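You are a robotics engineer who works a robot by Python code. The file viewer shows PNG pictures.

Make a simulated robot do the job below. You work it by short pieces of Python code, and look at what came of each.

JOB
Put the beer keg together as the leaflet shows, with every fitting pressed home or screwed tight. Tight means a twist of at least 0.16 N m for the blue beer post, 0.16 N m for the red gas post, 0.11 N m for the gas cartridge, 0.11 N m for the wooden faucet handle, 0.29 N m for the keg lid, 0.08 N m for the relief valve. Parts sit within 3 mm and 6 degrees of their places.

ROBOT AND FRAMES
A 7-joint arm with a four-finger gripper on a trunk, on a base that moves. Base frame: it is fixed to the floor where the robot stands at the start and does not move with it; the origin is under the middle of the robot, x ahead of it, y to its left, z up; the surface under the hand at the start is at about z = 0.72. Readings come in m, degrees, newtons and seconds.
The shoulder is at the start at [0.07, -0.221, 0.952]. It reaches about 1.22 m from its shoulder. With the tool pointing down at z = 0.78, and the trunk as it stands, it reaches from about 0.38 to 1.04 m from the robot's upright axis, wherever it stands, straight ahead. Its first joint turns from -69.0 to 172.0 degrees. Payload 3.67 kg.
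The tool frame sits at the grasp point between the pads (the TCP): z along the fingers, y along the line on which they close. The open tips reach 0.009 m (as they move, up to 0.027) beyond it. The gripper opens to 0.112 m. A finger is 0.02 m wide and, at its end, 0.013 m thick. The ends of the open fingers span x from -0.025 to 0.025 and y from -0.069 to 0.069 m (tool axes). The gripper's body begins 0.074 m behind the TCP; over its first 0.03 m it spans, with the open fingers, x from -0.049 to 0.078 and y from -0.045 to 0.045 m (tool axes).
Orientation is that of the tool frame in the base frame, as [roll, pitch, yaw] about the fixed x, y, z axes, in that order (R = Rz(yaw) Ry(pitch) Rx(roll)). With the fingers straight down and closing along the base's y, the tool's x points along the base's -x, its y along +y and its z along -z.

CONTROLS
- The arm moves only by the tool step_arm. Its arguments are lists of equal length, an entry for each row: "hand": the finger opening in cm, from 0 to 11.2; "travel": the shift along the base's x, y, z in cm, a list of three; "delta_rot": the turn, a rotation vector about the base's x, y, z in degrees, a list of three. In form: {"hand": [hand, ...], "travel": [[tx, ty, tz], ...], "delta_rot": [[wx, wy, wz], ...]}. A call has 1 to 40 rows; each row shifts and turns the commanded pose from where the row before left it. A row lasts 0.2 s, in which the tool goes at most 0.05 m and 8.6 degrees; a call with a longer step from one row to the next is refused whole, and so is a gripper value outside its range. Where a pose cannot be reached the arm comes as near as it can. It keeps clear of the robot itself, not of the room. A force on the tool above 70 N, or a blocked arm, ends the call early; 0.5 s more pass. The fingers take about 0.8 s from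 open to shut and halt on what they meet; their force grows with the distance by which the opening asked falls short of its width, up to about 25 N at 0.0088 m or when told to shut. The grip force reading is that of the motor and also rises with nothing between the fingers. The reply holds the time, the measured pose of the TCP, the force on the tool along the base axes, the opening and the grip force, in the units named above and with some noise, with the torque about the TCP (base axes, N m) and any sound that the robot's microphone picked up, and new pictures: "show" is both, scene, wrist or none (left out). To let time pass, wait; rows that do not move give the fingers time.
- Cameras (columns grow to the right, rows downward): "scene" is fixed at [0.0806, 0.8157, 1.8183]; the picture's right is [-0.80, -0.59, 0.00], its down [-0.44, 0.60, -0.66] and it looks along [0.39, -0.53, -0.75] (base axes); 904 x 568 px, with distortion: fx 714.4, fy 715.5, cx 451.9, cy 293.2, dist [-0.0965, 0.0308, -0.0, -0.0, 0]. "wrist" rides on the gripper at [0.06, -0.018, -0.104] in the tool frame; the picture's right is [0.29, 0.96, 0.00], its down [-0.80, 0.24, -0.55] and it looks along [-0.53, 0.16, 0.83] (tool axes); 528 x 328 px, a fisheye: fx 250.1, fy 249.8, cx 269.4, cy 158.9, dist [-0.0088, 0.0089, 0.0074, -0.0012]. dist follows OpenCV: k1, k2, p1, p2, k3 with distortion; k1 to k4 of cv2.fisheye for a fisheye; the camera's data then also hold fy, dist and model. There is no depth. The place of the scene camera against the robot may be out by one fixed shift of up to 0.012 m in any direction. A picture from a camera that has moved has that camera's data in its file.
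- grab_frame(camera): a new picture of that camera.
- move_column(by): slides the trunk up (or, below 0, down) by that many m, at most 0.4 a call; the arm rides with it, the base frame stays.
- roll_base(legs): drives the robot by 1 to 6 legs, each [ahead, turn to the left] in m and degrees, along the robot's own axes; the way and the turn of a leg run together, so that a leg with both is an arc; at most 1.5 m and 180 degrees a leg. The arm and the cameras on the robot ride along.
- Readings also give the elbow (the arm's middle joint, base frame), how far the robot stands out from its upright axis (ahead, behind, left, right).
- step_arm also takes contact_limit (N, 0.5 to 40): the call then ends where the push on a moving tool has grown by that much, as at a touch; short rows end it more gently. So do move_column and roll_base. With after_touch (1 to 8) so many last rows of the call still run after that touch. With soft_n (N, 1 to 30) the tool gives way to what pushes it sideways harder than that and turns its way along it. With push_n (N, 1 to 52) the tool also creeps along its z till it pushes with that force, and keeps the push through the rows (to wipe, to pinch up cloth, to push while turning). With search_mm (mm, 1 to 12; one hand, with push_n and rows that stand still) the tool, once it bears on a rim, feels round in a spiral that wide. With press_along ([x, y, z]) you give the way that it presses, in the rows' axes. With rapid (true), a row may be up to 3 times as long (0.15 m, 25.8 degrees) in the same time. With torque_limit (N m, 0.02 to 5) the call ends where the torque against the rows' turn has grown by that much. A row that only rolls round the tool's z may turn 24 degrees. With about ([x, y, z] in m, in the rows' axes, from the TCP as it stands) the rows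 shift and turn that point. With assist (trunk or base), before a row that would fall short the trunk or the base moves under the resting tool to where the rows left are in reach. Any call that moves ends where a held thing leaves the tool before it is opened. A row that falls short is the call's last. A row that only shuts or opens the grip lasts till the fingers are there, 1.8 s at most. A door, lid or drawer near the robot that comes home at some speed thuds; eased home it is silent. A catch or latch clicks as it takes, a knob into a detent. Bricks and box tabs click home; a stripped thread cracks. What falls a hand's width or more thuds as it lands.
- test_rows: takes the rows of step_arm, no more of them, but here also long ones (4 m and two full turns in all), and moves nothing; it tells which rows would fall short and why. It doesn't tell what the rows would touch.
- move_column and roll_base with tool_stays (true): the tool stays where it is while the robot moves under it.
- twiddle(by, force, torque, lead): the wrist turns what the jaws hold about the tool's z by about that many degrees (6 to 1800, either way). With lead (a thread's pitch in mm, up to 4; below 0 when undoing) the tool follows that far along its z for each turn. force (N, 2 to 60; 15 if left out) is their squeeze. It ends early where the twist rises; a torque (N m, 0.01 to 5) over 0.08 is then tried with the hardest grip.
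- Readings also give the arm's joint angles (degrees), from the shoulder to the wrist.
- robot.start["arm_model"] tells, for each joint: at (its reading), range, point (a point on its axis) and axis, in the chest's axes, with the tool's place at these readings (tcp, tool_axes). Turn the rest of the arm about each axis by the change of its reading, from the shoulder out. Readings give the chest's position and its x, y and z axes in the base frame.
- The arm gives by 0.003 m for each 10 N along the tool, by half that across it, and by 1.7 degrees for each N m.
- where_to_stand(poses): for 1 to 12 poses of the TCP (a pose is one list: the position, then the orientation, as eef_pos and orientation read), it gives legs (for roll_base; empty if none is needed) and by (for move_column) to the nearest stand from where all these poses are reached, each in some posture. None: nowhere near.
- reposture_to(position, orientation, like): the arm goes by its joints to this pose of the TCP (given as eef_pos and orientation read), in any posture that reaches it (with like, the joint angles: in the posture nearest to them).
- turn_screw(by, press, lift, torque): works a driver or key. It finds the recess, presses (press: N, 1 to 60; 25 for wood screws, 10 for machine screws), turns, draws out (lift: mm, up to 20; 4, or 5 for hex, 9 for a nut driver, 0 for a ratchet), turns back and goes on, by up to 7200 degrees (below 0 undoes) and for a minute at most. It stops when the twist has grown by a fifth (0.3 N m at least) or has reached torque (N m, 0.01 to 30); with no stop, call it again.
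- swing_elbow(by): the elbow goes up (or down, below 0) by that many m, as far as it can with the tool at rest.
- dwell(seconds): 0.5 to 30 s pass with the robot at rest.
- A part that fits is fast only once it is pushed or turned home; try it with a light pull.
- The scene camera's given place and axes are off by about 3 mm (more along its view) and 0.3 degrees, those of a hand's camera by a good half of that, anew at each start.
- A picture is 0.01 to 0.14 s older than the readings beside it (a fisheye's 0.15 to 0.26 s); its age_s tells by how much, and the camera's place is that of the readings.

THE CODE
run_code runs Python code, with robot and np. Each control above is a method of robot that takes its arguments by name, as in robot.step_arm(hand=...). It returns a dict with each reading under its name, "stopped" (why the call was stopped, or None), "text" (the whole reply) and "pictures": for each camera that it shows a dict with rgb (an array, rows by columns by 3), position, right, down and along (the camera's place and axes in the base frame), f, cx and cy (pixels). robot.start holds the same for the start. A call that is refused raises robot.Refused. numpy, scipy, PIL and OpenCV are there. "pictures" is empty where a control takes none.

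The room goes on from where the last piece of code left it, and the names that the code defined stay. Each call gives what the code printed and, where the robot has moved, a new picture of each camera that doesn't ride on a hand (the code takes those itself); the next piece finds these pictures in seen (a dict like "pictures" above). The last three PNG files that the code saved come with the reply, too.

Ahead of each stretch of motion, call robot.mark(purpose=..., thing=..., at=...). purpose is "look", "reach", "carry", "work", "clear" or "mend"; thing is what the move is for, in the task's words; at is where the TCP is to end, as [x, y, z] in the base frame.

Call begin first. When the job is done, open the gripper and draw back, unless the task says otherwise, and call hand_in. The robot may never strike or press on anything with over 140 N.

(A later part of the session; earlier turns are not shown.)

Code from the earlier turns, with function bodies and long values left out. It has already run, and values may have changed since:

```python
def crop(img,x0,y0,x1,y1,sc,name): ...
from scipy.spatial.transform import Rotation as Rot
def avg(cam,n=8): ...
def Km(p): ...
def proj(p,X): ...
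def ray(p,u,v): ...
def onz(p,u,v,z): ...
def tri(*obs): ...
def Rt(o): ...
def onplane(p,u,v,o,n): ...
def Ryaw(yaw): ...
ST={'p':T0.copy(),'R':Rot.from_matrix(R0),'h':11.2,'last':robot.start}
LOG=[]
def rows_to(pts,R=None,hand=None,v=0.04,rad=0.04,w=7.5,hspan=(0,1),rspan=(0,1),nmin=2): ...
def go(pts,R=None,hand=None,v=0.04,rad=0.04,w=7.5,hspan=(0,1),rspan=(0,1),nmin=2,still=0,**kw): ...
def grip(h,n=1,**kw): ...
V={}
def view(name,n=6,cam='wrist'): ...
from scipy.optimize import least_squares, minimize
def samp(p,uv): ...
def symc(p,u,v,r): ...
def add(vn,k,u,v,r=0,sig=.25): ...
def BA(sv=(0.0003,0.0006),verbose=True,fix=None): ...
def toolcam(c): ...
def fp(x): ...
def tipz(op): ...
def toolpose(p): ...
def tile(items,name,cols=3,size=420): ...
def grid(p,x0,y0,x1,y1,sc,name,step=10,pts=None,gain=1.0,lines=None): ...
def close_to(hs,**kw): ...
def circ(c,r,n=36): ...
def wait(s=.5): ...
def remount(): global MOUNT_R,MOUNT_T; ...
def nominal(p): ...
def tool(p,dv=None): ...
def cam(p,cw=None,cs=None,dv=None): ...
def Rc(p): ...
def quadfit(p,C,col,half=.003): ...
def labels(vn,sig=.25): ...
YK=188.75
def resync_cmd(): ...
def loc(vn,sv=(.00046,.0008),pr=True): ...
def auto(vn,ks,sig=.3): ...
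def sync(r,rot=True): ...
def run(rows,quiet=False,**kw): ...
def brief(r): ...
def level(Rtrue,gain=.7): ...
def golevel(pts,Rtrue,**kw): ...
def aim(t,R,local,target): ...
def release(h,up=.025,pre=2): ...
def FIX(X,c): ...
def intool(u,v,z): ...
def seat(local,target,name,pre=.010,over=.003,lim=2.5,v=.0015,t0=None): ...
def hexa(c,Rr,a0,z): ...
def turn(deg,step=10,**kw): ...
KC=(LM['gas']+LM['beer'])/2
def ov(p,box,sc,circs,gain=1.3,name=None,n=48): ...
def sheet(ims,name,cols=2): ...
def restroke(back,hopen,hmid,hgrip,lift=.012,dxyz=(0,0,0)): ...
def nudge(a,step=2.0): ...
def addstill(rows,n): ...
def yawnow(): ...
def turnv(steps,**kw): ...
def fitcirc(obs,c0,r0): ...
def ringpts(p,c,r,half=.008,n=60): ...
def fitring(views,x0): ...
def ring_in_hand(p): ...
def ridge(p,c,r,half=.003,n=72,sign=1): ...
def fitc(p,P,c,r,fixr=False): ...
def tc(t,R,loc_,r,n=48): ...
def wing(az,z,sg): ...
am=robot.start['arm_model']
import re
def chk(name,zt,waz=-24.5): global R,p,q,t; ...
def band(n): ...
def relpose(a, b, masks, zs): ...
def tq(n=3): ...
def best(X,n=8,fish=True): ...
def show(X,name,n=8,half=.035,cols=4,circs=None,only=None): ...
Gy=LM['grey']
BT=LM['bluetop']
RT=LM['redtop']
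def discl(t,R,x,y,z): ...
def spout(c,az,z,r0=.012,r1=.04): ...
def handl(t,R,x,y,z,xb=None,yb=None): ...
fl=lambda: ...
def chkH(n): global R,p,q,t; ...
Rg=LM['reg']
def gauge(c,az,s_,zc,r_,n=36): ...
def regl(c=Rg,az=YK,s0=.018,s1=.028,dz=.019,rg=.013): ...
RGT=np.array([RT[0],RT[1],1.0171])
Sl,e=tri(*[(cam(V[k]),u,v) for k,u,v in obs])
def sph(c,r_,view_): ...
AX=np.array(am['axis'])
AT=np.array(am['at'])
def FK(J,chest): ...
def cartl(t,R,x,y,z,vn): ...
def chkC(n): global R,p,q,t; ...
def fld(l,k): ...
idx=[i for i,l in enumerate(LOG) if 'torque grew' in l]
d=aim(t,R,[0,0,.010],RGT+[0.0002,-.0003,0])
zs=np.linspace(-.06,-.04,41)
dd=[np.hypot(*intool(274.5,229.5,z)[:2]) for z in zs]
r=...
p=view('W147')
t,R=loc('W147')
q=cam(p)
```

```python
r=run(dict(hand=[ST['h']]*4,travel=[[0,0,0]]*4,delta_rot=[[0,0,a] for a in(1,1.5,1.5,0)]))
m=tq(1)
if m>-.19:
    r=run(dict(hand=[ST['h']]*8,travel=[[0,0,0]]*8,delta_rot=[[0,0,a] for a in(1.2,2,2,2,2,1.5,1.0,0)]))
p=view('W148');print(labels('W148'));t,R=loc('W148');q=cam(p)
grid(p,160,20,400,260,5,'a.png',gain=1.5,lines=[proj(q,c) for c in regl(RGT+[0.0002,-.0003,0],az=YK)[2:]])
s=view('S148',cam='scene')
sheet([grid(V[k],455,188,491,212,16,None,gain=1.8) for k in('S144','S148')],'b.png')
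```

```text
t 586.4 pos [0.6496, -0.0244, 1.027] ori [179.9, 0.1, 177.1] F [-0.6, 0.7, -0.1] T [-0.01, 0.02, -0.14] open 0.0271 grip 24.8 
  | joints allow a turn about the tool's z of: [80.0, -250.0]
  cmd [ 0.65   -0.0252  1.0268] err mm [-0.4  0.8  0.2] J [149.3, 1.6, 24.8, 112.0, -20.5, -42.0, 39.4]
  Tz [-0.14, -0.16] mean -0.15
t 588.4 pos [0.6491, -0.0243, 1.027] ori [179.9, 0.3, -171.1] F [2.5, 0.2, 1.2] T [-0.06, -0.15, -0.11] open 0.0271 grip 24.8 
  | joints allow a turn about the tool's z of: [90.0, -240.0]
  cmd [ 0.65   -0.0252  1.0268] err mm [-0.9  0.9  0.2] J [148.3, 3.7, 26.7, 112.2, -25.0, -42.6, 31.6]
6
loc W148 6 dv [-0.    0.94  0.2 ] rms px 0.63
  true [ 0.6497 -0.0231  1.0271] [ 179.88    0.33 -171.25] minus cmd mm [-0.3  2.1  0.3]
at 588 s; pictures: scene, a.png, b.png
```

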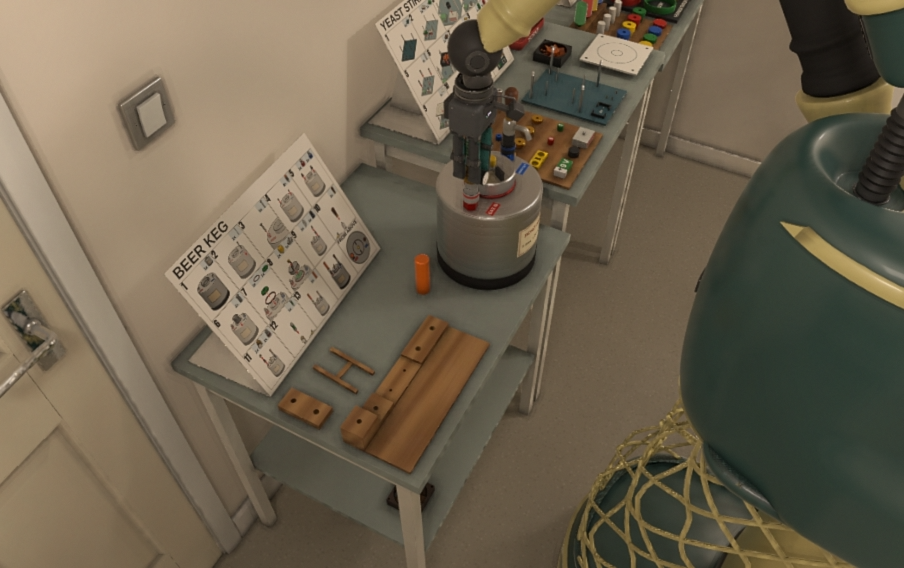

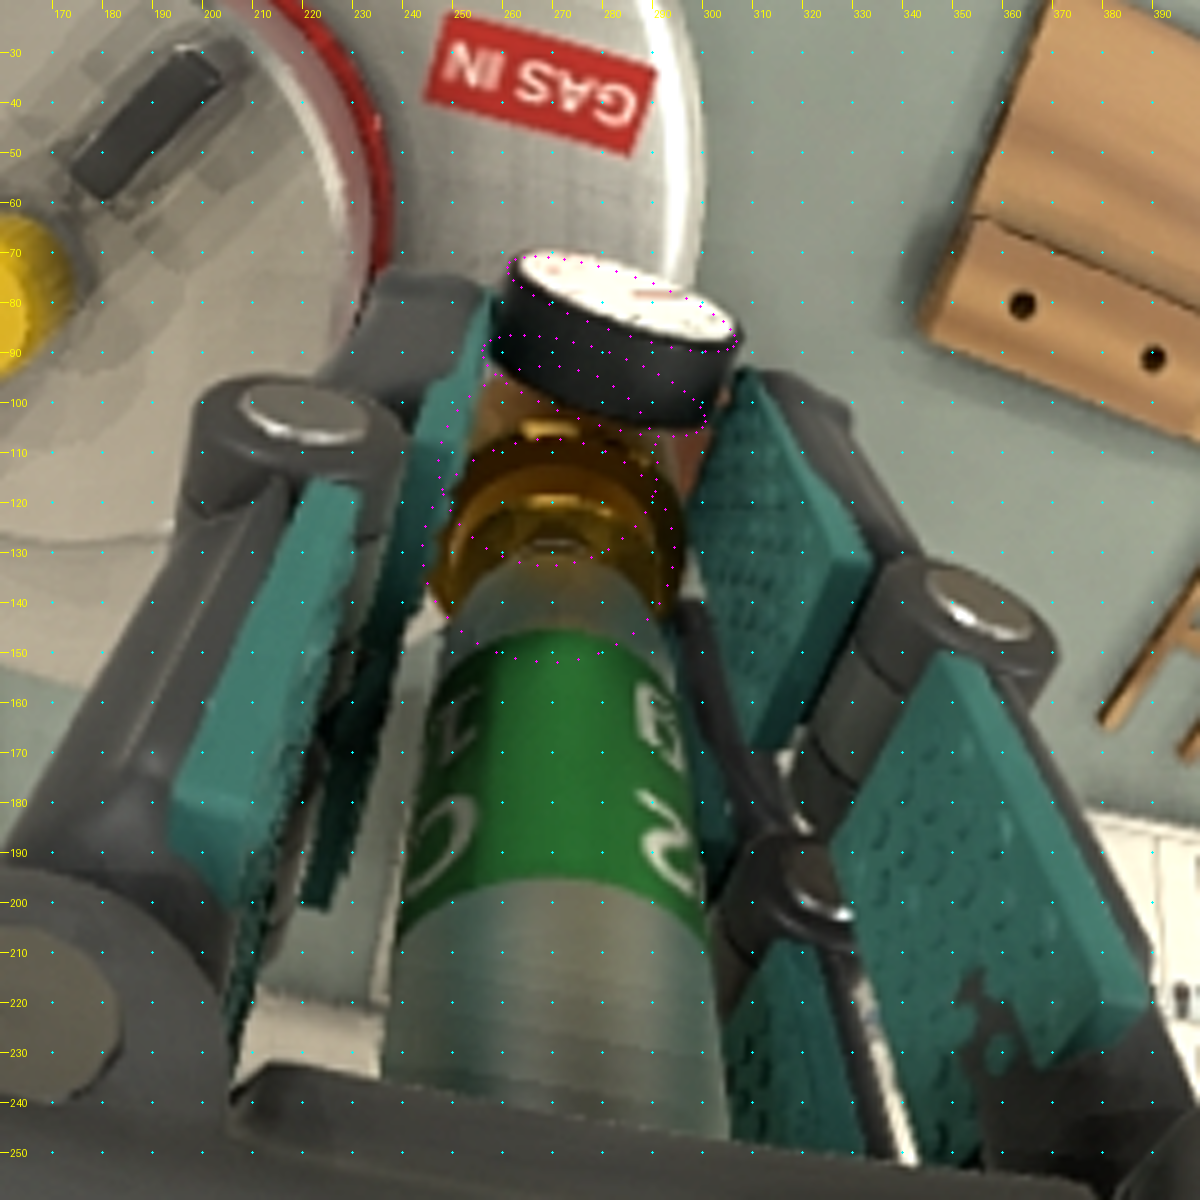

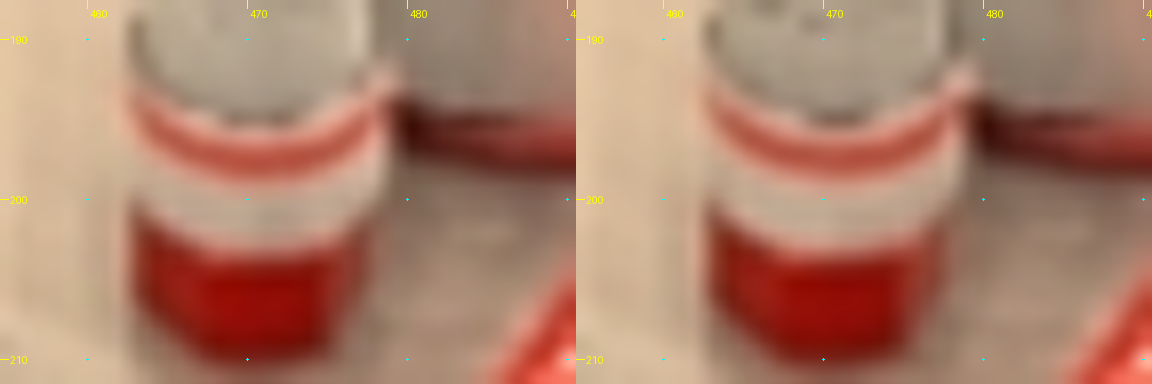

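```python
RNG=np.array(am['range'])
def IK(pos,Rm,ch,J0,j2=None):
    def f(J):
        P,tc_,Rf=FK(J,ch)
        e=[(tc_-pos)*1e3,Rot.from_matrix(Rf@Rm.T).as_rotvec(degrees=True)*3,(J-J0)*.002]
        if j2 is not None: e.append([(J[1]-j2)*3])
        return np.concatenate(e)
    s=least_squares(f,np.clip(J0,RNG[:,0]+.5,RNG[:,1]-.5),bounds=(RNG[:,0]-1,RNG[:,1]+1));return s.x,np.abs(s.fun[:6]).max()
def vcyl(c,z0,z1,r_): 
    return np.concatenate([circ([c[0],c[1],z],r_,24 if r_<.03 else 120) for z in np.linspace(z0,z1,max(2,int((z1-z0)/.008)))])
OBST={'cart':vcyl(RT,1.01,1.095,.011),'reg':np.r_[vcyl(RT,.92,1.01,.0155),gauge(RGT,YK,.028,.998,.013)],'keg':vcyl(KC,.72,.919,.104),'handle':vcyl(BT,.92,1.081,.014)}
def segd(X,a,b):
    u=np.clip((X-a)@(b-a)/((b-a)@(b-a)),0,1);return np.linalg.norm(X-a-np.outer(u,b-a),axis=1)
def boxd(X,tc_,Rm,lo,hi):
    L=(X-tc_)@Rm;return np.linalg.norm(np.maximum(np.maximum(np.array(lo)-L,L-np.array(hi)),0),axis=1)
def clear(J,ch):
    P,tc_,Rm=FK(J,ch);out={}
    for k,X in OBST.items():
        d={'fore':min(segd(X,P[3],P[4]).min(),segd(X,P[4],P[5]).min())-.047,'upper':segd(X,P[1],P[3]).min()-.06,'wrist':segd(X,P[5],tc_-Rm[:,2]*.15).min()-.047,
           'body':boxd(X,tc_,Rm,[-.05,-.05,-.16],[.05,.05,-.074]).min(),'cam':boxd(X,tc_,Rm,[.04,-.045,-.135],[.095,.01,-.08]).min(),'fing':boxd(X,tc_,Rm,[-.026,-.04,-.074],[.026,.04,.028]).min()}
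        kk=min(d,key=d.get);out[k]=(kk,int(round(d[kk]*1e3)))
    return out
def Rtilt(yaw,tau):
    # the hand leans so that its back end moves toward its own +x side
    return (Ryaw(yaw)*Rot.from_rotvec([0,-tau,0],degrees=True))
ch=np.array(ST['last']['chest position']);Jn=np.array(ST['last']['joint angles'])
print(Rtilt(90,20).as_matrix()[:,2])
for yaw,tau,off in((YK,0,0),(130,0,0),(90,15,.015),(90,25,.015),(110,25,.015),(270,-20,.015),(270,-30,.015)):
    Rm=Rtilt(yaw,tau).as_matrix();pos=Sl+[0,0,-.018]-Rm@[off,0,.012]
    for j2 in(-15,-5,5,15):
        J0=np.array([110,j2,50,100,-70,-50,78+(YK-yaw)])
        J,e=IK(pos,Rm,ch,J0,j2);print(yaw,tau,j2,np.round(J).astype(int),round(e,2),np.round(FK(J,ch)[0][3],2),clear(J,ch))
```

```text
[ 0.     -0.342  -0.9397]
188.75 0 -15 [128 -15  18  99 -11 -28  24] 0.0 [ 0.49 -0.08  1.43] {'cart': ('fore', 4), 'reg': ('cam', 11), 'keg': ('body', 2), 'handle': ('fore', 158)}
188.75 0 -5 [124  -5  27  99 -38 -33  45] 0.0 [ 0.52 -0.16  1.41] {'cart': ('fore', -11), 'reg': ('cam', 11), 'keg': ('body', 2), 'handle': ('fore', 131)}
188.75 0 5 [117   5  39  99 -59 -43  58] 0.0 [ 0.55 -0.24  1.36] {'cart': ('fore', -25), 'reg': ('cam', 11), 'keg': ('body', 2), 'handle': ('fore', 92)}
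188.75 0 15 [106  15  54  99 -77 -58  66] 0.0 [ 0.56 -0.33  1.28] {'cart': ('fore', -24), 'reg': ('cam', 11), 'keg': ('body', 2), 'handle': ('fore', 34)}
130 0 -15 [128 -15  18  99 -11 -28  83] 0.0 [ 0.49 -0.08  1.43] {'cart': ('fore', 4), 'reg': ('body', 31), 'keg': ('body', 0), 'handle': ('fore', 158)}
130 0 -5 [124  -5  27  99 -38 -33 103] 0.0 [ 0.52 -0.16  1.41] {'cart': ('fore', -11), 'reg': ('body', 31), 'keg': ('body', 0), 'handle': ('fore', 131)}
130 0 5 [117   5  39  99 -59 -43 117] 0.0 [ 0.55 -0.24  1.36] {'cart': ('fore', -25), 'reg': ('fore', 26), 'keg': ('body', 0), 'handle': ('fore', 92)}
130 0 15 [106  15  54  99 -77 -58 125] 0.0 [ 0.56 -0.33  1.28] {'cart': ('fore', -24), 'reg': ('fore', 15), 'keg': ('body', 0), 'handle': ('fore', 34)}
90 15 -15 [126 -15  23  95 -36 -43 146] 0.0 [ 0.49 -0.07  1.41] {'cart': ('fore', 34), 'reg': ('body', 32), 'keg': ('fing', 15), 'handle': ('fore', 188)}
90 15 -5 [120  -5  33  95 -55 -51 157] 0.0 [ 0.53 -0.16  1.39] {'cart': ('fore', 10), 'reg': ('body', 32), 'keg': ('fing', 15), 'handle': ('fore', 150)}
90 15 5 [112   5  46  95 -70 -64 165] 0.0 [ 0.56 -0.24  1.32] {'cart': ('fore', -17), 'reg': ('body', 32), 'keg': ('fing', 15), 'handle': ('fore', 96)}
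90 15 15 [ 97  15  66  95 -88 -83 169] 0.0 [ 0.58 -0.32  1.2 ] {'cart': ('fore', -29), 'reg': ('fore', 14), 'keg': ('fing', 15), 'handle': ('fore', 7)}
90 25 -15 [122 -15  27  92 -47 -55 154] 0.0 [ 0.51 -0.07  1.39] {'cart': ('fore', 53), 'reg': ('body', 49), 'keg': ('fing', 15), 'handle': ('fore', 204)}
90 25 -5 [116  -5  38  92 -62 -65 163] 0.0 [ 0.55 -0.15  1.35] {'cart': ('fore', 20), 'reg': ('body', 49), 'keg': ('fing', 15), 'handle': ('fore', 154)}
90 25 5 [106   5  53  92 -78 -80 168] 0.0 [ 0.58 -0.24  1.27] {'cart': ('fore', -21), 'reg': ('fore', 45), 'keg': ('fing', 15), 'handle': ('fore', 80)}
90 25 15 [  77   15   90   92 -108 -111  167] 0.42 [ 0.57 -0.32  1.04] {'cart': ('fore', -38), 'reg': ('fore', -37), 'keg': ('fing', 15), 'handle': ('fore', -21)}
110 25 -15 [124 -15  27  96 -57 -49 145] 0.0 [ 0.5  -0.07  1.4 ] {'cart': ('fore', 53), 'reg': ('body', 37), 'keg': ('fing', 7), 'handle': ('body', 193)}
110 25 -5 [118  -5  38  96 -72 -60 152] 0.0 [ 0.54 -0.15  1.37] {'cart': ('fore', 20), 'reg': ('body', 37), 'keg': ('fing', 7), 'handle': ('fore', 160)}
110 25 5 [108   5  52  96 -85 -75 155] 0.0 [ 0.57 -0.24  1.29] {'cart': ('fore', -23), 'reg': ('body', 37), 'keg': ('fing', 7), 'handle': ('fore', 90)}
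110 25 15 [  86   15   79   96 -107 -100  152] 0.0 [ 0.58 -0.32  1.11] {'cart': ('fore', -45), 'reg': ('fore', -16), 'keg': ('fing', 7), 'handle': ('fore', -20)}
270 -20 -15 [122 -15  28  91 -45 -51 -26] 0.0 [ 0.51 -0.07  1.38] {'cart': ('fore', 56), 'reg': ('cam', 47), 'keg': ('cam', 20), 'handle': ('cam', 188)}
270 -20 -5 [115  -5  39  91 -62 -62 -17] 0.0 [ 0.55 -0.15  1.34] {'cart': ('fore', 21), 'reg': ('cam', 47), 'keg': ('cam', 20), 'handle': ('fore', 153)}
270 -20 5 [104   5  55  91 -78 -77 -12] 0.0 [ 0.58 -0.24  1.26] {'cart': ('fore', -24), 'reg': ('fore', 42), 'keg': ('cam', 20), 'handle': ('fore', 73)}
270 -20 15 [  77   14   90   91 -107 -106  -13] 1.32 [ 0.57 -0.31  1.04] {'cart': ('fore', -38), 'reg': ('fore', -40), 'keg': ('cam', 18), 'handle': ('fore', -20)}
270 -30 -15 [117 -15  31  87 -54 -64 -20] 0.0 [ 0.53 -0.07  1.35] {'cart': ('fore', 62), 'reg': ('cam', 60), 'keg': ('cam', 40), 'handle': ('cam', 208)}
270 -30 -5 [109  -5  44  87 -69 -76 -14] 0.0 [ 0.57 -0.15  1.3 ] {'cart': ('fore', 14), 'reg': ('cam', 60), 'keg': ('cam', 40), 'handle': ('fore', 138)}
270 -30 5 [ 95   5  64  87 -88 -94 -10] 0.0 [ 0.59 -0.23  1.19] {'cart': ('fore', -41), 'reg': ('fore', 19), 'keg': ('cam', 40), 'handle': ('fore', 30)}
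270 -30 15 [  76   11   90   88 -111 -115  -13] 4.82 [ 0.57 -0.28  1.02] {'cart': ('fore', -38), 'reg': ('fore', -46), 'keg': ('cam', 32), 'handle': ('fore', -7)}
at 588 s; pictures: none, as the robot has not moved
```

```python
def evalpose(Rm,pos,ch,j2s=(-15,-5,5,15)):
    res=[]
    for j2 in j2s:
        best_=None
        for J0 in([110,j2,50,100,-70,-50,80],[110,j2,50,100,-70,-50,-20],[110,j2,50,100,-120,-40,120]):
            J,e=IK(pos,Rm,ch,np.array(J0,float),j2)
            if e<.5: best_=J;break
        if best_ is None: res.append(None);continue
        c=clear(best_,ch);k=min(c,key=lambda k:c[k][1]);res.append((c[k][1],k+'/'+c[k][0]))
    return res,best_
import time;t0_=time.time()
for dz in(0,.22):
  for az,tau in((100,30),(120,30),(120,45),(140,30),(140,45),(140,60),(155,45),(155,60)):
    Rm=Rtilt(az,tau).as_matrix();pos=Sl+[0,0,-.02]-Rm@[.013,0,.012]
    res,J=evalpose(Rm,pos,ch+[0,0,dz]);print(dz,az,tau,res,None if J is None else np.round(J).astype(int))
print(time.time()-t0_)
```

```text
0 100 30 [(11, 'keg/fing'), (11, 'keg/fing'), (-34, 'cart/fore'), None] None
0 120 30 [(8, 'keg/fing'), (8, 'keg/fing'), (-27, 'cart/fore'), (-44, 'cart/fore')] [  80   15   85   98 -119 -108  142]
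0 120 45 [(9, 'keg/fing'), (9, 'keg/fing'), (-36, 'cart/fore'), None] None
0 140 30 [(13, 'keg/fing'), (13, 'keg/fing'), (-16, 'cart/fore'), (-31, 'cart/fore')] [  93   15   69  104 -115  -90  133]
0 140 45 [(14, 'keg/fing'), (14, 'keg/fing'), (-11, 'cart/fore'), (-11, 'reg/fore')] [  72   15   88  105 -145 -115  122]
0 140 60 [(15, 'keg/fing'), (14, 'cart/fore'), (-10, 'reg/fore'), None] None
0 155 45 [(21, 'keg/body'), (21, 'keg/body'), (8, 'cart/fore'), (-7, 'reg/fore')] [  90   15   68  110 -135  -95  127]
0 155 60 [(22, 'keg/fing'), (22, 'keg/fing'), (14, 'reg/fore'), (1, 'keg/fore')] [  79   15   74  110 -157 -111  121]
0.22 100 30 [(11, 'keg/fing'), (11, 'keg/fing'), (-40, 'cart/fore'), None] None
0.22 120 30 [(8, 'keg/fing'), (8, 'keg/fing'), (-32, 'cart/fore'), None] None
0.22 120 45 [(9, 'keg/fing'), (8, 'cart/fore'), (-15, 'cart/fore'), None] None
0.22 140 30 [(13, 'keg/fing'), (13, 'keg/fing'), (-23, 'cart/fore'), (-13, 'cart/fore')] [  65   15   79   91 -141  -91  125]
0.22 140 45 [(14, 'keg/fing'), (14, 'keg/fing'), (-5, 'cart/fore'), None] None
0.22 140 60 [(15, 'keg/fing'), (9, 'cart/fore'), (10, 'reg/fore'), None] None
0.22 155 45 [(21, 'keg/body'), (19, 'cart/fore'), (5, 'cart/fore'), (11, 'reg/fore')] [  64   15   73   95 -159  -92  120]
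0.22 155 60 [(22, 'keg/fing'), (20, 'cart/fore'), (21, 'reg/fore'), None] None
2.8282856941223145
at 588 s; pictures: none, as the robot has not moved
```

```python
def Jac(J,ch):
    Rm=np.eye(3);A=[]
    P,tc_,Rf=FK(J,ch)
    for i in range(7):
        a=AX[i]/np.linalg.norm(AX[i]);aw=Rm@a;A.append(np.r_[np.cross(aw,tc_-P[i]),aw]);Rm=Rm@Rot.from_rotvec(a*np.radians(J[i]-AT[i])).as_matrix()
    return np.array(A).T,tc_,Rf
def simrows(J,ch,rows,sub=3,W=np.ones(7)):
    J=np.array(J,float);_,pos,Rm=FK(J,ch);out=[]
    for tr,dr in zip(rows['travel'],rows['delta_rot']):
        for k in range(sub):
            pos=pos+np.array(tr)/100/sub;Rm=Rot.from_rotvec(np.array(dr,float)/sub,degrees=True).as_matrix()@Rm
            for it in range(2):
                A,tc_,Rf=Jac(J,ch);e=np.r_[pos-tc_,Rot.from_matrix(Rm@Rf.T).as_rotvec()]
                J=J+np.degrees(W*(np.linalg.pinv(A*W)@e))
            out.append(J.copy())
    return np.array(out)
# check against two logged moves
keep=dict(ST)
ST['p']=np.array([0.6501,-0.023,0.9923]);ST['R']=Ryaw(188.4)
rows=rows_to([ST['p']+[0,0,.058],[0.622,0.14,1.02],[Rg[0],Rg[1],0.92],Rg+[0,0,.048]],v=.045,rad=[.022,.07,.05])
print(np.round(simrows([126.9,25.0,52.8,112.6,-63.8,-62.3,61.6],ch,rows)[-1],1),'logged [114.0,-2.0,51.1,100.8,-67.6,-49.3,77.1]')
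ST['p']=np.array([0.6748,-0.186,1.080]);ST['R']=Ryaw(164)
rows=rows_to([ST['p']+[0,0,.07],[0.585,0.08,1.08],[Gy[0],Gy[1],0.93],Gy+[0,0,.05]],R=Ryaw(YK),v=.045,rad=[.026,.12,.07],rspan=(.1,.85))
print(np.round(simrows([152.5,18.5,19,111.7,-31.5,-50.3,47],ch,rows)[-1],1),'logged [118.0,-16.2,53.7,99.2,-61.8,-45.9,86.4]')
rows=dict(travel=[[0,0,0]]*14,delta_rot=[[0,0,-301/14]]*14)
print(np.round(simrows([108.6,33.6,85.9,110.1,-73.3,-90.8,-116.0],ch,rows)[-1],1),'logged [152.3,5.4,28.1,110.2,-22.5,-49.2,147.2]')
ST.update(keep)
```

```text
[113.9  -2.1  51.2 100.8 -67.9 -49.8  77.8] logged [114.0,-2.0,51.1,100.8,-67.6,-49.3,77.1]
[132.9 -29.3  41.2  99.1 -25.3 -30.6  61.1] logged [118.0,-16.2,53.7,99.2,-61.8,-45.9,86.4]
[139.5  21.5  47.4 110.2 -49.  -62.4 169.4] logged [152.3,5.4,28.1,110.2,-22.5,-49.2,147.2]
at 588 s; pictures: none, as the robot has not moved
```

```python
def minclear(Js,skip=()):
    m={}
    for J in Js:
        for k,(part,d) in clear(J,ch).items():
            if k not in m or d<m[k][1]: m[k]=(part,d)
    return m
keep=dict(ST)
LS=np.array([-.0205,0,.003])
for yaw,tau in((120,25),(105,25),(90,25),(105,32),(120,32)):
    ST.update(keep);ST['p']=np.array([0.65,-0.0232,1.027]);ST['R']=Ryaw(188.8)
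    Rt_=Rtilt(yaw,tau);g=Sl-Rt_.apply(LS);hv=g+[0,0,.05]
    p0=ST['p'].copy()
    r0=rows_to([p0+[0,0,.09]],v=.03);J0=simrows(Jn,ch,r0)[-1];ST['p']=p0+[0,0,.09]
    rows=rows_to([p0+[0,0,.125],[g[0]+.0,g[1]+.035,1.13],hv+[0,.012,.1],hv],R=Rt_,v=.04,rad=[.02,.05,.05],w=8,rspan=(.06,.6))
    Js=simrows(J0,ch,rows);ST['p']=hv;ST['R']=Rt_
    Js2=simrows(Js[-1],ch,rows_to([g],v=.015));ST['p']=g
    top=np.array([RT[0],RT[1],1.095+.0925+.012]);pl=top-Rt_.apply(LS)
    Js3=simrows(Js2[-1],ch,rows_to([g+[0,.005,.2],[g[0],g[1]+.005,pl[2]+.01],pl],v=.04,rad=[.05,.04]))
    print(yaw,tau,len(rows['hand']),'J',np.round(Js2[-1]).astype(int),'\n   way',minclear(Js[9:]),'\n   grasp',minclear(Js2),'\n   carry',minclear(Js3),np.round(Js3[-1]).astype(int))
ST.update(keep)
```

```text
120 25 20 J [135 -44   6  98  -1 -29  99] 
   way {'cart': ('fing', 20), 'reg': ('body', 47), 'keg': ('fing', 26), 'handle': ('fing', 138)} 
   grasp {'cart': ('body', 73), 'reg': ('body', 47), 'keg': ('fing', 26), 'handle': ('body', 210)} 
   carry {'cart': ('fing', 50), 'reg': ('fing', 44), 'keg': ('fing', 26), 'handle': ('fing', 159)} [172 -25  16 108  -5 -53  84]
105 25 23 J [132 -45   3  94   3 -38 109] 
   way {'cart': ('fing', 21), 'reg': ('fing', 53), 'keg': ('fing', 33), 'handle': ('fing', 131)} 
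   grasp {'cart': ('body', 86), 'reg': ('body', 59), 'keg': ('fing', 33), 'handle': ('fing', 219)} 
   carry {'cart': ('fing', 54), 'reg': ('fing', 48), 'keg': ('fing', 33), 'handle': ('fing', 165)} [170 -28  13 104  -1 -60  94]
90 25 26 J [129 -44   0  89   7 -46 119] 
   way {'cart': ('fing', 22), 'reg': ('fing', 61), 'keg': ('fing', 43), 'handle': ('fing', 127)} 
   grasp {'cart': ('body', 99), 'reg': ('body', 72), 'keg': ('fing', 43), 'handle': ('fing', 229)} 
   carry {'cart': ('fing', 62), 'reg': ('fing', 56), 'keg': ('fing', 43), 'handle': ('fing', 165)} [167 -31   9 100   3 -68 104]
105 32 23 J [131 -49   0  92   0 -41 113] 
   way {'cart': ('fing', 21), 'reg': ('fing', 51), 'keg': ('fing', 31), 'handle': ('fing', 131)} 
   grasp {'cart': ('body', 99), 'reg': ('body', 69), 'keg': ('fing', 31), 'handle': ('fing', 217)} 
   carry {'cart': ('fing', 52), 'reg': ('fing', 46), 'keg': ('fing', 31), 'handle': ('fing', 165)} [171 -33  12 104  -3 -61  95]
120 32 20 J [135 -51   3  98  -3 -30 104] 
   way {'cart': ('fing', 20), 'reg': ('fing', 48), 'keg': ('fing', 24), 'handle': ('fing', 138)} 
   grasp {'cart': ('body', 86), 'reg': ('body', 55), 'keg': ('fing', 24), 'handle': ('fing', 209)} 
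   carry {'cart': ('fing', 49), 'reg': ('fing', 43), 'keg': ('fing', 24), 'handle': ('fing', 158)} [174 -30  16 109  -7 -51  86]
at 588 s; pictures: none, as the robot has not moved
```

```python
robot.mark(purpose='clear',thing='regulator',at=[0.65,-0.023,1.135])
ST['R']=Rot.from_euler('xyz',[179.9,0.15,-171.1],degrees=True);ST['p']=np.array([0.6500,-0.0240,1.0270])
r=run(dict(hand=[3.3,3.7,3.7,3.7,3.7,3.7],travel=[[0,0,0],[0,0,.1],[0,0,.8],[0,0,1.9],[0,0,2.8],[0,0,3.0]],delta_rot=[[0,0,0]]*6),quiet=True)
RS=Rtilt(105,25);g=Sl-RS.apply(LS);print(g)
robot.mark(purpose='reach',thing='orange sleeve',at=[float(x) for x in g])
p0=ST['p'].copy();mid=g+[0,.008,.19]
rows=rows_to([p0+[0,0,.042],[g[0],g[1]+.02,1.14],mid],R=RS,hand=4.2,v=.035,rad=[.018,.05],w=8.2,rspan=(.1,1))
print(len(rows['hand']),robot.test_rows(**rows)['text'][:300])
r=run(rows);Jn=np.array(r['joint angles']);ch=np.array(r['chest position']);print(r['elbow'],clear(Jn,ch))
J,e=IK(g,RS.as_matrix(),ch,Jn,Jn[1]);print('at the grasp with this J2',np.round(J),clear(J,ch))
```

```text
[0.7031 0.0774 0.804 ]
15 every row is in reach
t 594.9 pos [0.7028, 0.0857, 0.9943] ori [-179.9, 25.0, 104.9] F [0.2, 0.1, -0.4] T [-0.01, 0.06, 0.01] open 0.0418 grip 0.1 
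  | joints allow a turn about the tool's z of: [0.0, -320.0]
  cmd [0.7031 0.0854 0.994 ] err mm [-0.3  0.3  0.3] J [139.7, -14.6, 32.5, 95.1, -40.2, -60.4, 135.4]
[0.4155, -0.0728, 1.5132] {'cart': ('fing', 64), 'reg': ('fing', 53), 'keg': ('fing', 75), 'handle': ('fing', 213)}
at the grasp with this J2 [122. -15.  31.  94. -57. -54. 150.] {'cart': ('fore', 66), 'reg': ('body', 65), 'keg': ('fing', 34), 'handle': ('fore', 216)}
at 595 s; pictures: scene
```

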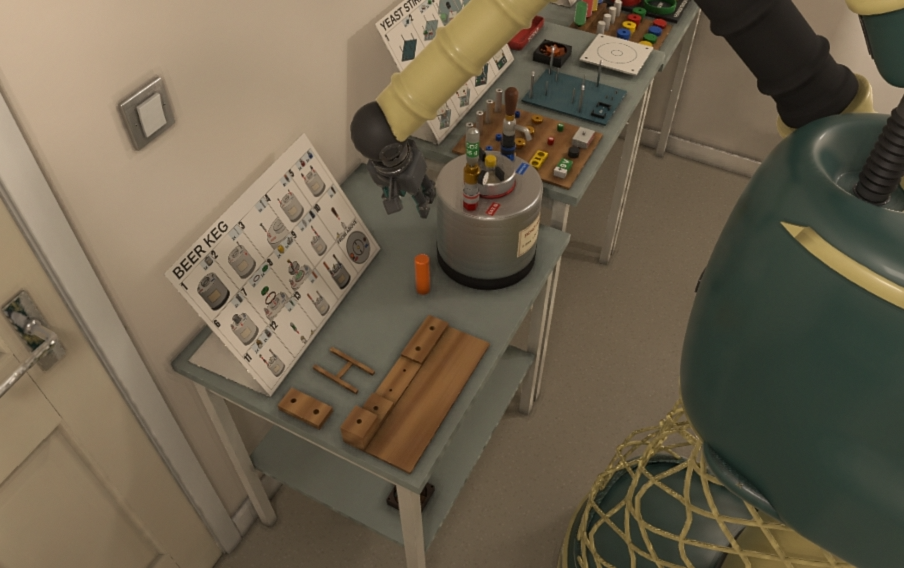

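```python
Js=simrows(Jn,ch,rows_to([g],v=.03));print(np.round(Js[-1]),minclear(Js))
r=go(g+[0,0,.052],v=.035,still=2);Jn=np.array(r['joint angles']);print(clear(Jn,ch))
p=view('W149');t,R=loc('W149');q=cam(p)
print('sleeve top in tool',R.T@(Sl-t)*1e3)
sprof=[(0,.0125),(.002,.0142),(.0925,.0142)]
grid(p,160,40,400,260,5,'a.png',gain=1.4,lines=[proj(q,circ(Sl-[0,0,dz],r_)) for dz,r_ in sprof])
```

```text
[125. -22.  24.  94. -45. -48. 143.] {'cart': ('fing', 65), 'reg': ('fing', 50), 'keg': ('fing', 34), 'handle': ('fing', 210)}
t 596.9 pos [0.7026, 0.0781, 0.8553] ori [-179.8, 25.1, 105.0] F [-0.2, -0.1, 0.5] T [0.0, 0.01, 0.01] open 0.0418 grip 0.0 
  | mean force: [0.21, 0.34, -0.17]
  | joints allow a turn about the tool's z of: [20.0, -330.0]
  cmd [0.7031 0.0774 0.856 ] err mm [-0.5  0.7 -0.7] J [127.3, -15.1, 30.9, 95.0, -51.7, -54.6, 146.0]
{'cart': ('body', 85), 'reg': ('body', 60), 'keg': ('fing', 35), 'handle': ('fing', 219)}
  true [0.7031 0.0786 0.8559] [-179.86   25.13  104.95] minus cmd mm [-0.   1.2 -0.1]
sleeve top in tool [ 0.4539 -0.136  50.4942]
at 597 s; pictures: scene, a.png
```

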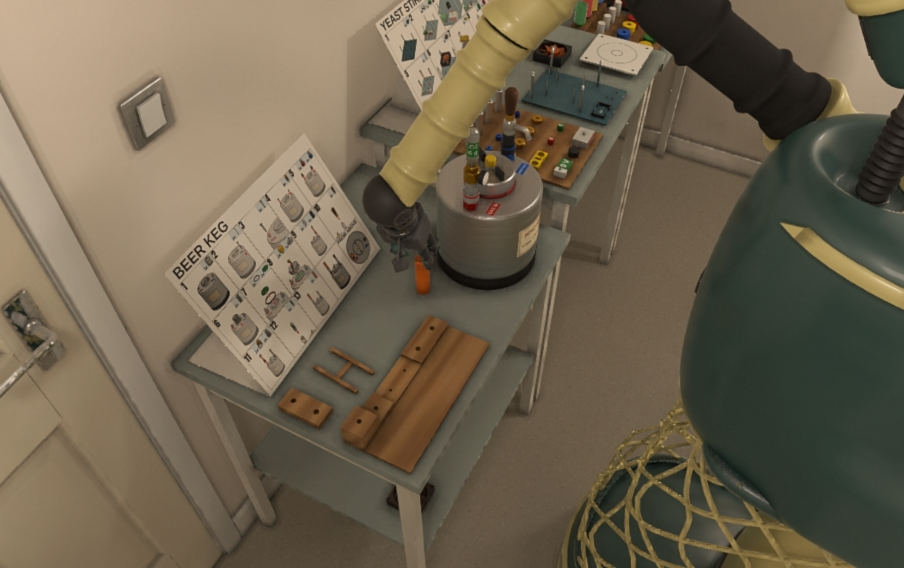

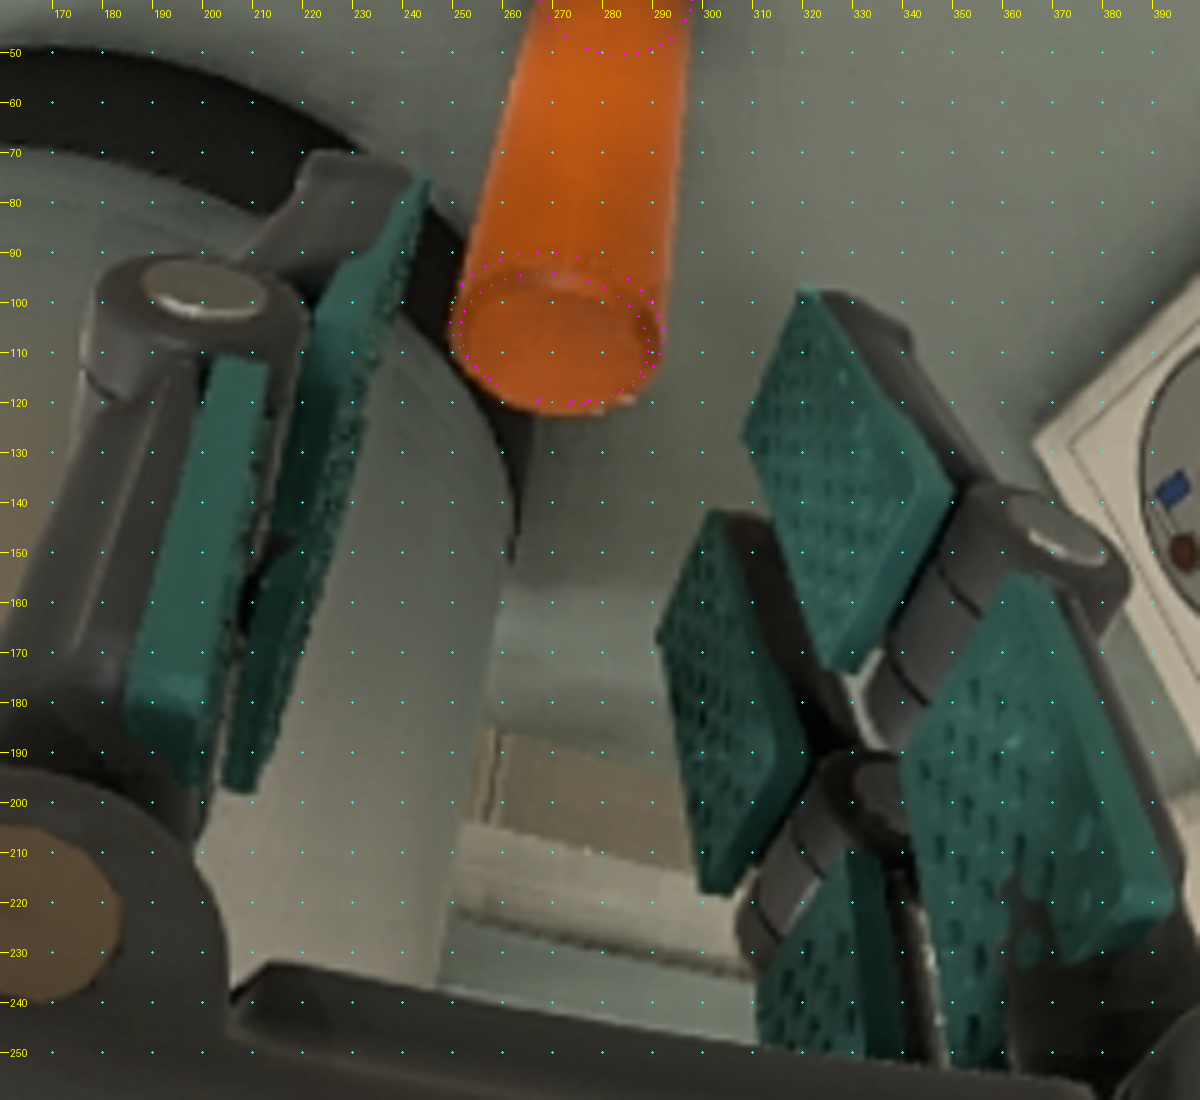

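```python
obs=[('W132',21,217),('W112',118.5,189),('W131',55,175.5),('W39',184,25.5),('W149',270.5,109.7),('W149',270.5,109.7),('W149',270.5,109.7)]
Sn,e=tri(*[(cam(V[k]),u,v) for k,u,v in obs]);print(Sn,e)
LS=np.array([-.020,0,.003])
d=aim(t,R,LS,Sn);p0=ST['p'].copy();print(d)
r=go([p0+[d[0],d[1],-.02],p0+d],v=.016,rad=.01,still=2);print(clear(np.array(r['joint angles']),ch))
p=view('W150');t,R=loc('W150');q=cam(p)
print('sleeve top in tool',R.T@(Sn-t)*1e3)
grid(p,190,20,370,220,6,'a.png',gain=1.4,lines=[proj(q,circ(Sn-[0,0,dz],r_)) for dz,r_ in sprof])
```

```text
[0.7086 0.058  0.8102] [array([-0.6,  1.2]), array([-0.3,  0.2]), array([-0.9,  0.4]), array([ 0.7, -0. ]), array([ 0.2, -1. ]), array([ 0.2, -1. ]), array([ 0.2, -1. ])]
[ 0.0005 -0.0019 -0.0515]
t 598.5 pos [0.7041, 0.076, 0.8054] ori [-179.8, 25.1, 105.0] F [-0.1, 1.1, 0.3] T [0.02, 0.01, 0.0] open 0.0418 grip 0.1 
  | mean force: [0.07, -0.01, 0.04]
  | joints allow a turn about the tool's z of: [20.0, -330.0]
  cmd [0.7037 0.0755 0.8045] err mm [0.4 0.5 0.9] J [123.1, -17.1, 28.2, 93.6, -53.2, -51.5, 147.9]
{'cart': ('fore', 74), 'reg': ('body', 64), 'keg': ('fing', 33), 'handle': ('body', 223)}
  true [0.705  0.0767 0.8053] [-179.86   25.02  104.95] minus cmd mm [1.3 1.1 0.7]
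sleeve top in tool [-19.2378  -1.2989   3.5916]
at 599 s; pictures: scene, a.png
```

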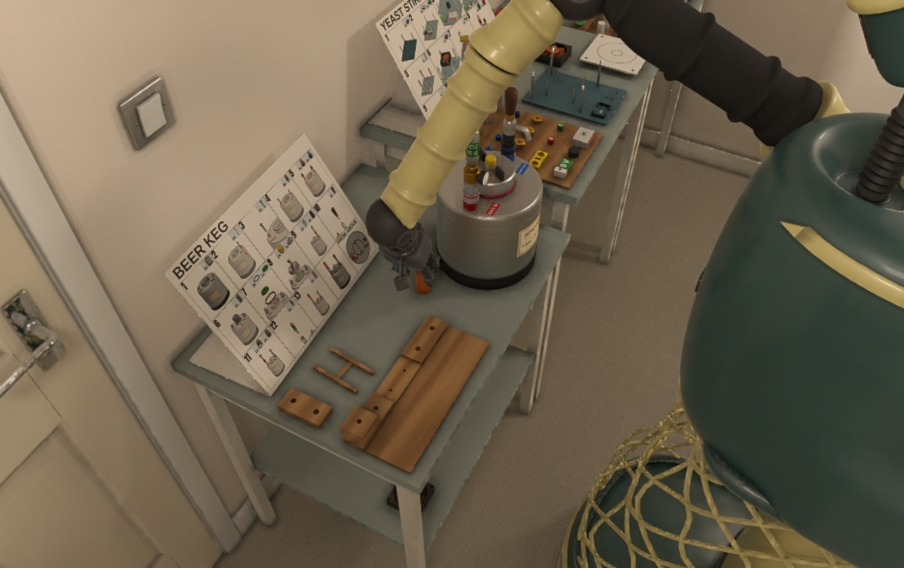

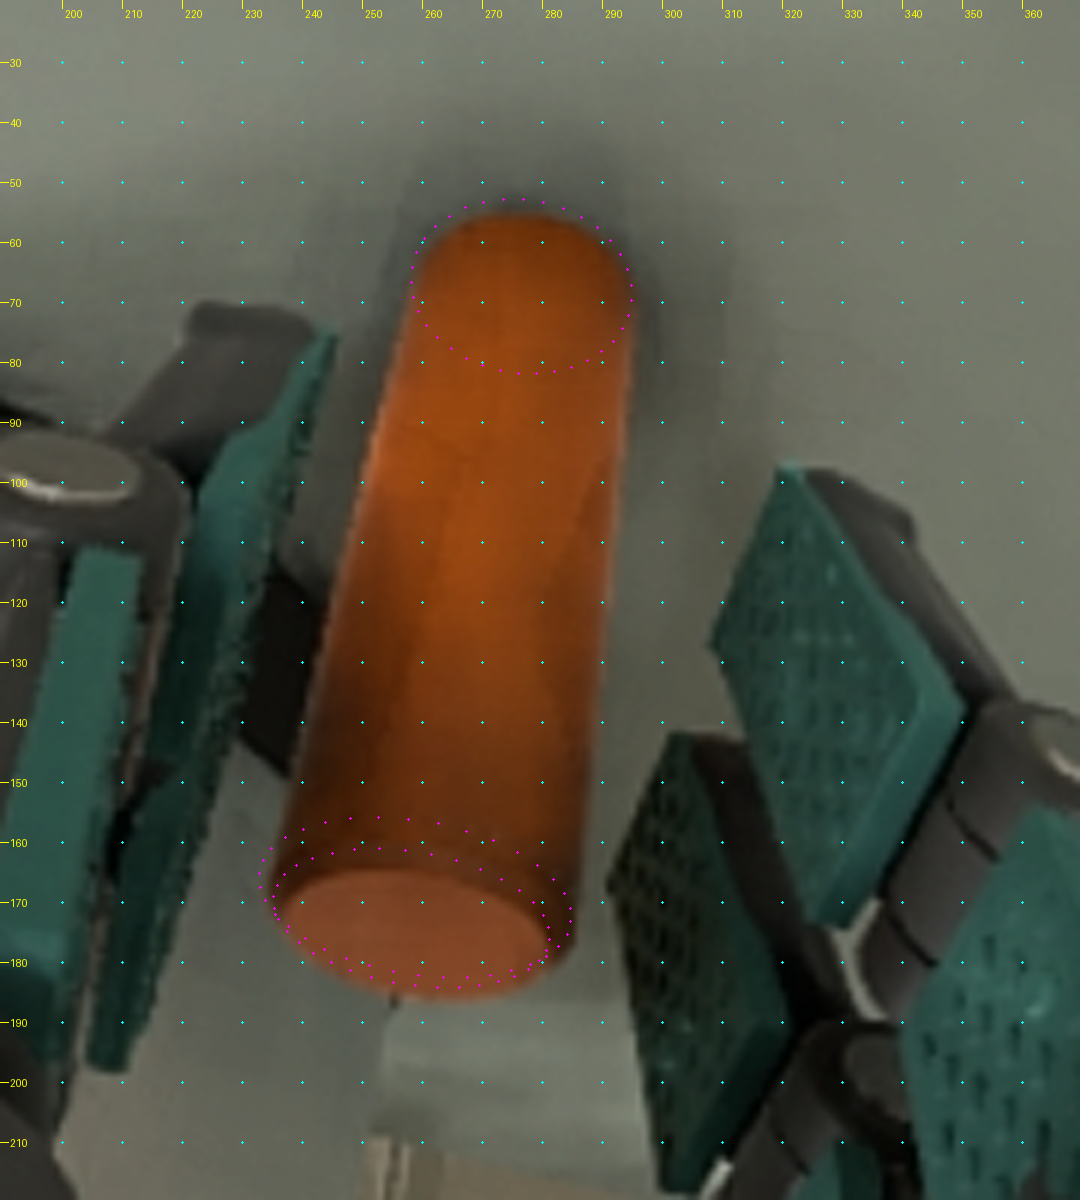

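```python
dl=R@np.array([-.0005,-.0007,0])*100
r=run(dict(hand=[3.5,3.1,2.7,2.0,2.0],travel=[[dl[0],dl[1],0]]+[[0,0,0]]*4,delta_rot=[[0,0,0]]*5))
p=view('W151');t,R=loc('W151');q=cam(p)
def edgepts(p,c0,ax0,L=.0925,r_=.0142):
    pass
def sleevel(t,R,top,ax):
    ax=np.array(ax)/np.linalg.norm(ax);a=np.cross(ax,[0,1,0]);a/=np.linalg.norm(a);b=np.cross(ax,a);th=np.linspace(0,2*np.pi,48,endpoint=False)
    return [proj(q,np.array([t+R@(np.array(top)+ax*dz+r_*(a*np.cos(x)+b*np.sin(x))) for x in th])) for dz,r_ in[(0,.0122),(.0022,.014),(.0925,.014)]]
AXS=R.T@np.array([0,0,-1.]);print(AXS)
grid(p,190,20,370,220,6,'a.png',gain=1.4,lines=sleevel(t,R,[-.021,0,.003],AXS))
```

```text
t 600.1 pos [0.7027, 0.0771, 0.8045] ori [-179.8, 25.1, 105.0] F [-0.5, 0.1, 0.4] T [-0.02, 0.0, -0.03] open 0.0282 grip 22.7 
  | mean force: [0.02, -0.13, 0.77]
  | joints allow a turn about the tool's z of: [20.0, -330.0]
  cmd [0.7031 0.0749 0.8045] err mm [-0.4  2.2 -0. ] J [123.1, -17.2, 28.2, 93.7, -53.1, -51.4, 148.0]
  true [0.7029 0.0769 0.8041] [-179.82   25.04  105.03] minus cmd mm [-0.2  2.  -0.4]
[0.4232 0.0028 0.906 ]
at 600 s; pictures: scene, a.png
```

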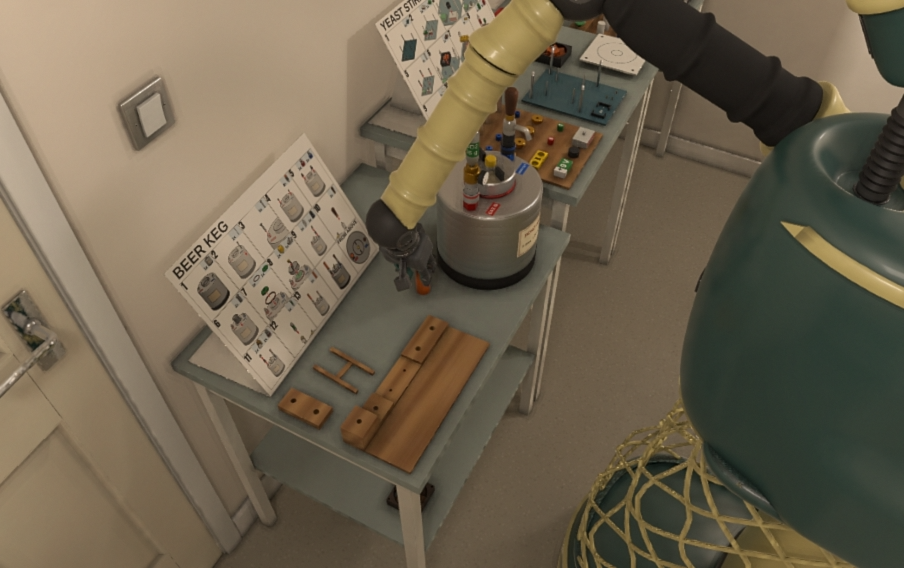

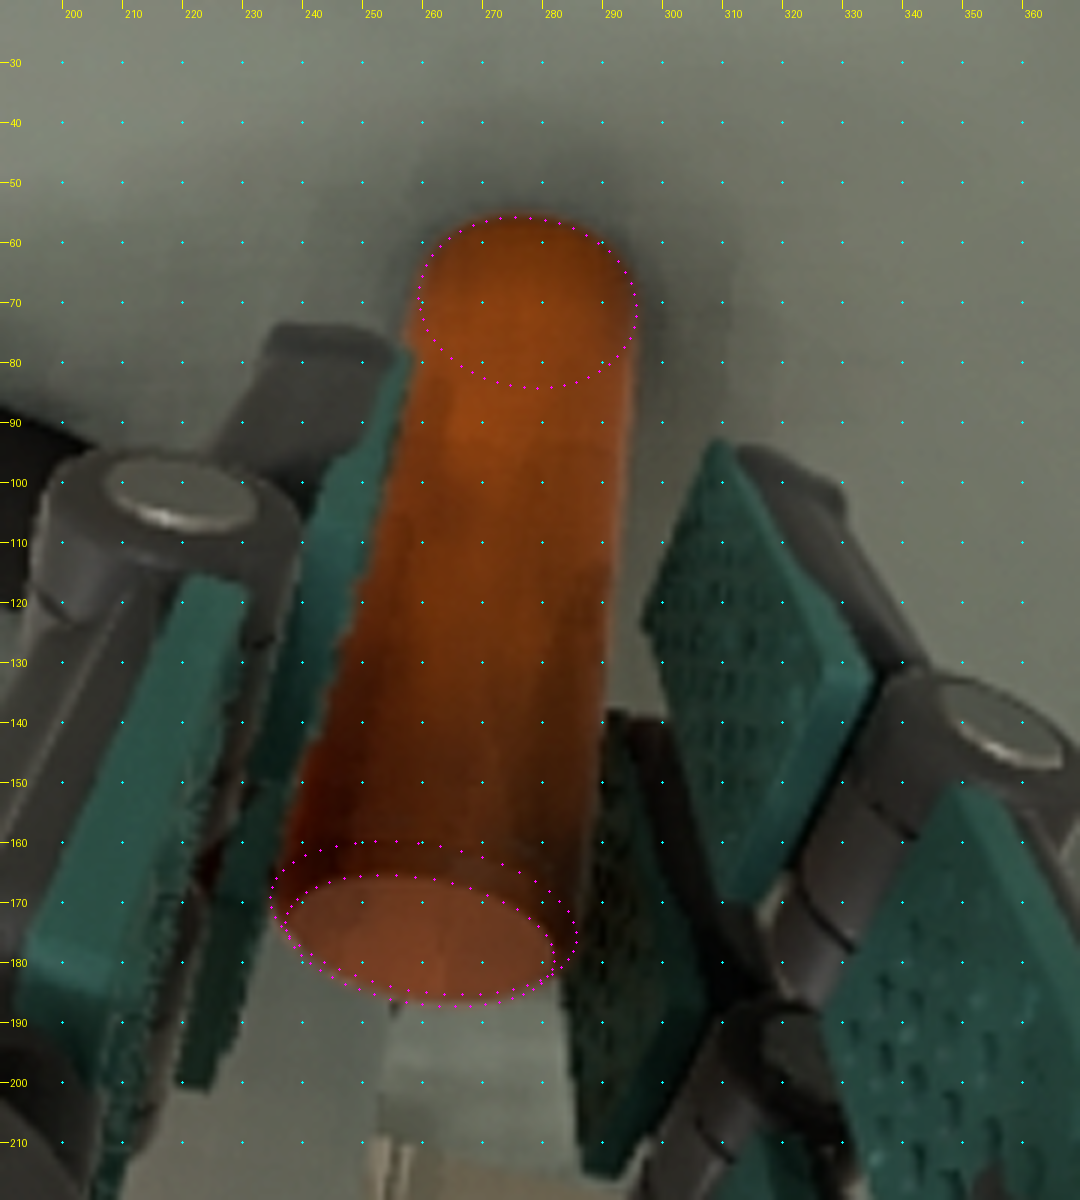

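```python
TOP=np.array([-.0208,.0003,.003]);BOT=TOP+.0925*AXS
CTOP=np.array([RT[0]+.0002,RT[1]-.0002,1.0954])
d=aim(t,R,BOT,CTOP+[0,0,.012]);p0=ST['p'].copy();hv=p0+d+[0,.0012,0]
robot.mark(purpose='carry',thing='orange sleeve',at=[float(hv[0]),float(hv[1]),1.095])
rows=rows_to([[p0[0],p0[1]+.004,hv[2]+.028],hv+[0,0,.028],hv],v=.045,rad=[.06,.02])
print(len(rows['hand']),robot.test_rows(**rows)['text'][:400])
Pp=p0+np.cumsum(rows['travel'],0)/100;Bp=Pp+R@BOT
print(np.round(np.c_[np.linalg.norm(Bp[:,:2]-CTOP[:2],axis=1),Bp[:,2]],3)[-8:])
r=run(addstill(rows,2));print(r['elbow'],clear(np.array(r['joint angles']),ch))
p=view('W152');t,R=loc('W152');q=cam(p)
print('cartridge top minus mouth, mm',aim(t,R,BOT,CTOP)*1e3,'axis',R@AXS)
def towerl(): return [proj(q,c) for c in regl(RGT+[0.0002,-.0003,0])]+[proj(q,circ(CTOP,.005)),proj(q,circ(CTOP-[0,0,.024],.011)),proj(q,circ(CTOP-[0,0,.052],.011))]
grid(p,190,0,370,200,6,'a.png',gain=1.3,lines=sleevel(t,R,TOP,AXS)+towerl())
s=view('S152',cam='scene');qs=cam(s);uv=proj(qs,CTOP)[0]
grid(s,int(uv[0])-30,int(uv[1])-55,int(uv[0])+30,int(uv[1])+35,11,'b.png',gain=1.3,lines=[proj(qs,circ(t+R@BOT,.014)),proj(qs,circ(CTOP-[0,0,.011],.011))])
```

```text
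14 every row is in reach
[[0.1   0.978]
 [0.1   1.023]
 [0.101 1.068]
 [0.096 1.112]
 [0.06  1.135]
 [0.015 1.136]
 [0.001 1.117]
 [0.001 1.108]]
t 603.4 pos [0.6446, -0.0047, 1.1947] ori [-179.8, 25.1, 105.0] F [-0.2, -0.4, 0.5] T [0.02, 0.01, 0.04] open 0.0282 grip 23.1 
  | mean force: [-0.21, 0.12, -0.35]
  | joints allow a turn about the tool's z of: [60.0, -320.0]
  cmd [ 0.6455 -0.0048  1.1943] err mm [-0.9  0.1  0.4] J [154.0, 3.1, 40.6, 103.5, -43.2, -75.4, 131.5]
[0.3224, -0.2265, 1.6102] {'cart': ('fing', 67), 'reg': ('fing', 150), 'keg': ('fing', 240), 'handle': ('fing', 167)}
  true [ 0.6449 -0.0037  1.1949] [-179.87   25.08  104.91] minus cmd mm [-0.7  1.1  0.7]
cartridge top minus mouth, mm [  0.4245  -0.2504 -13.134 ] axis [ 0.0009 -0.0005 -1.    ]
at 603 s; pictures: scene, a.png, b.png
```

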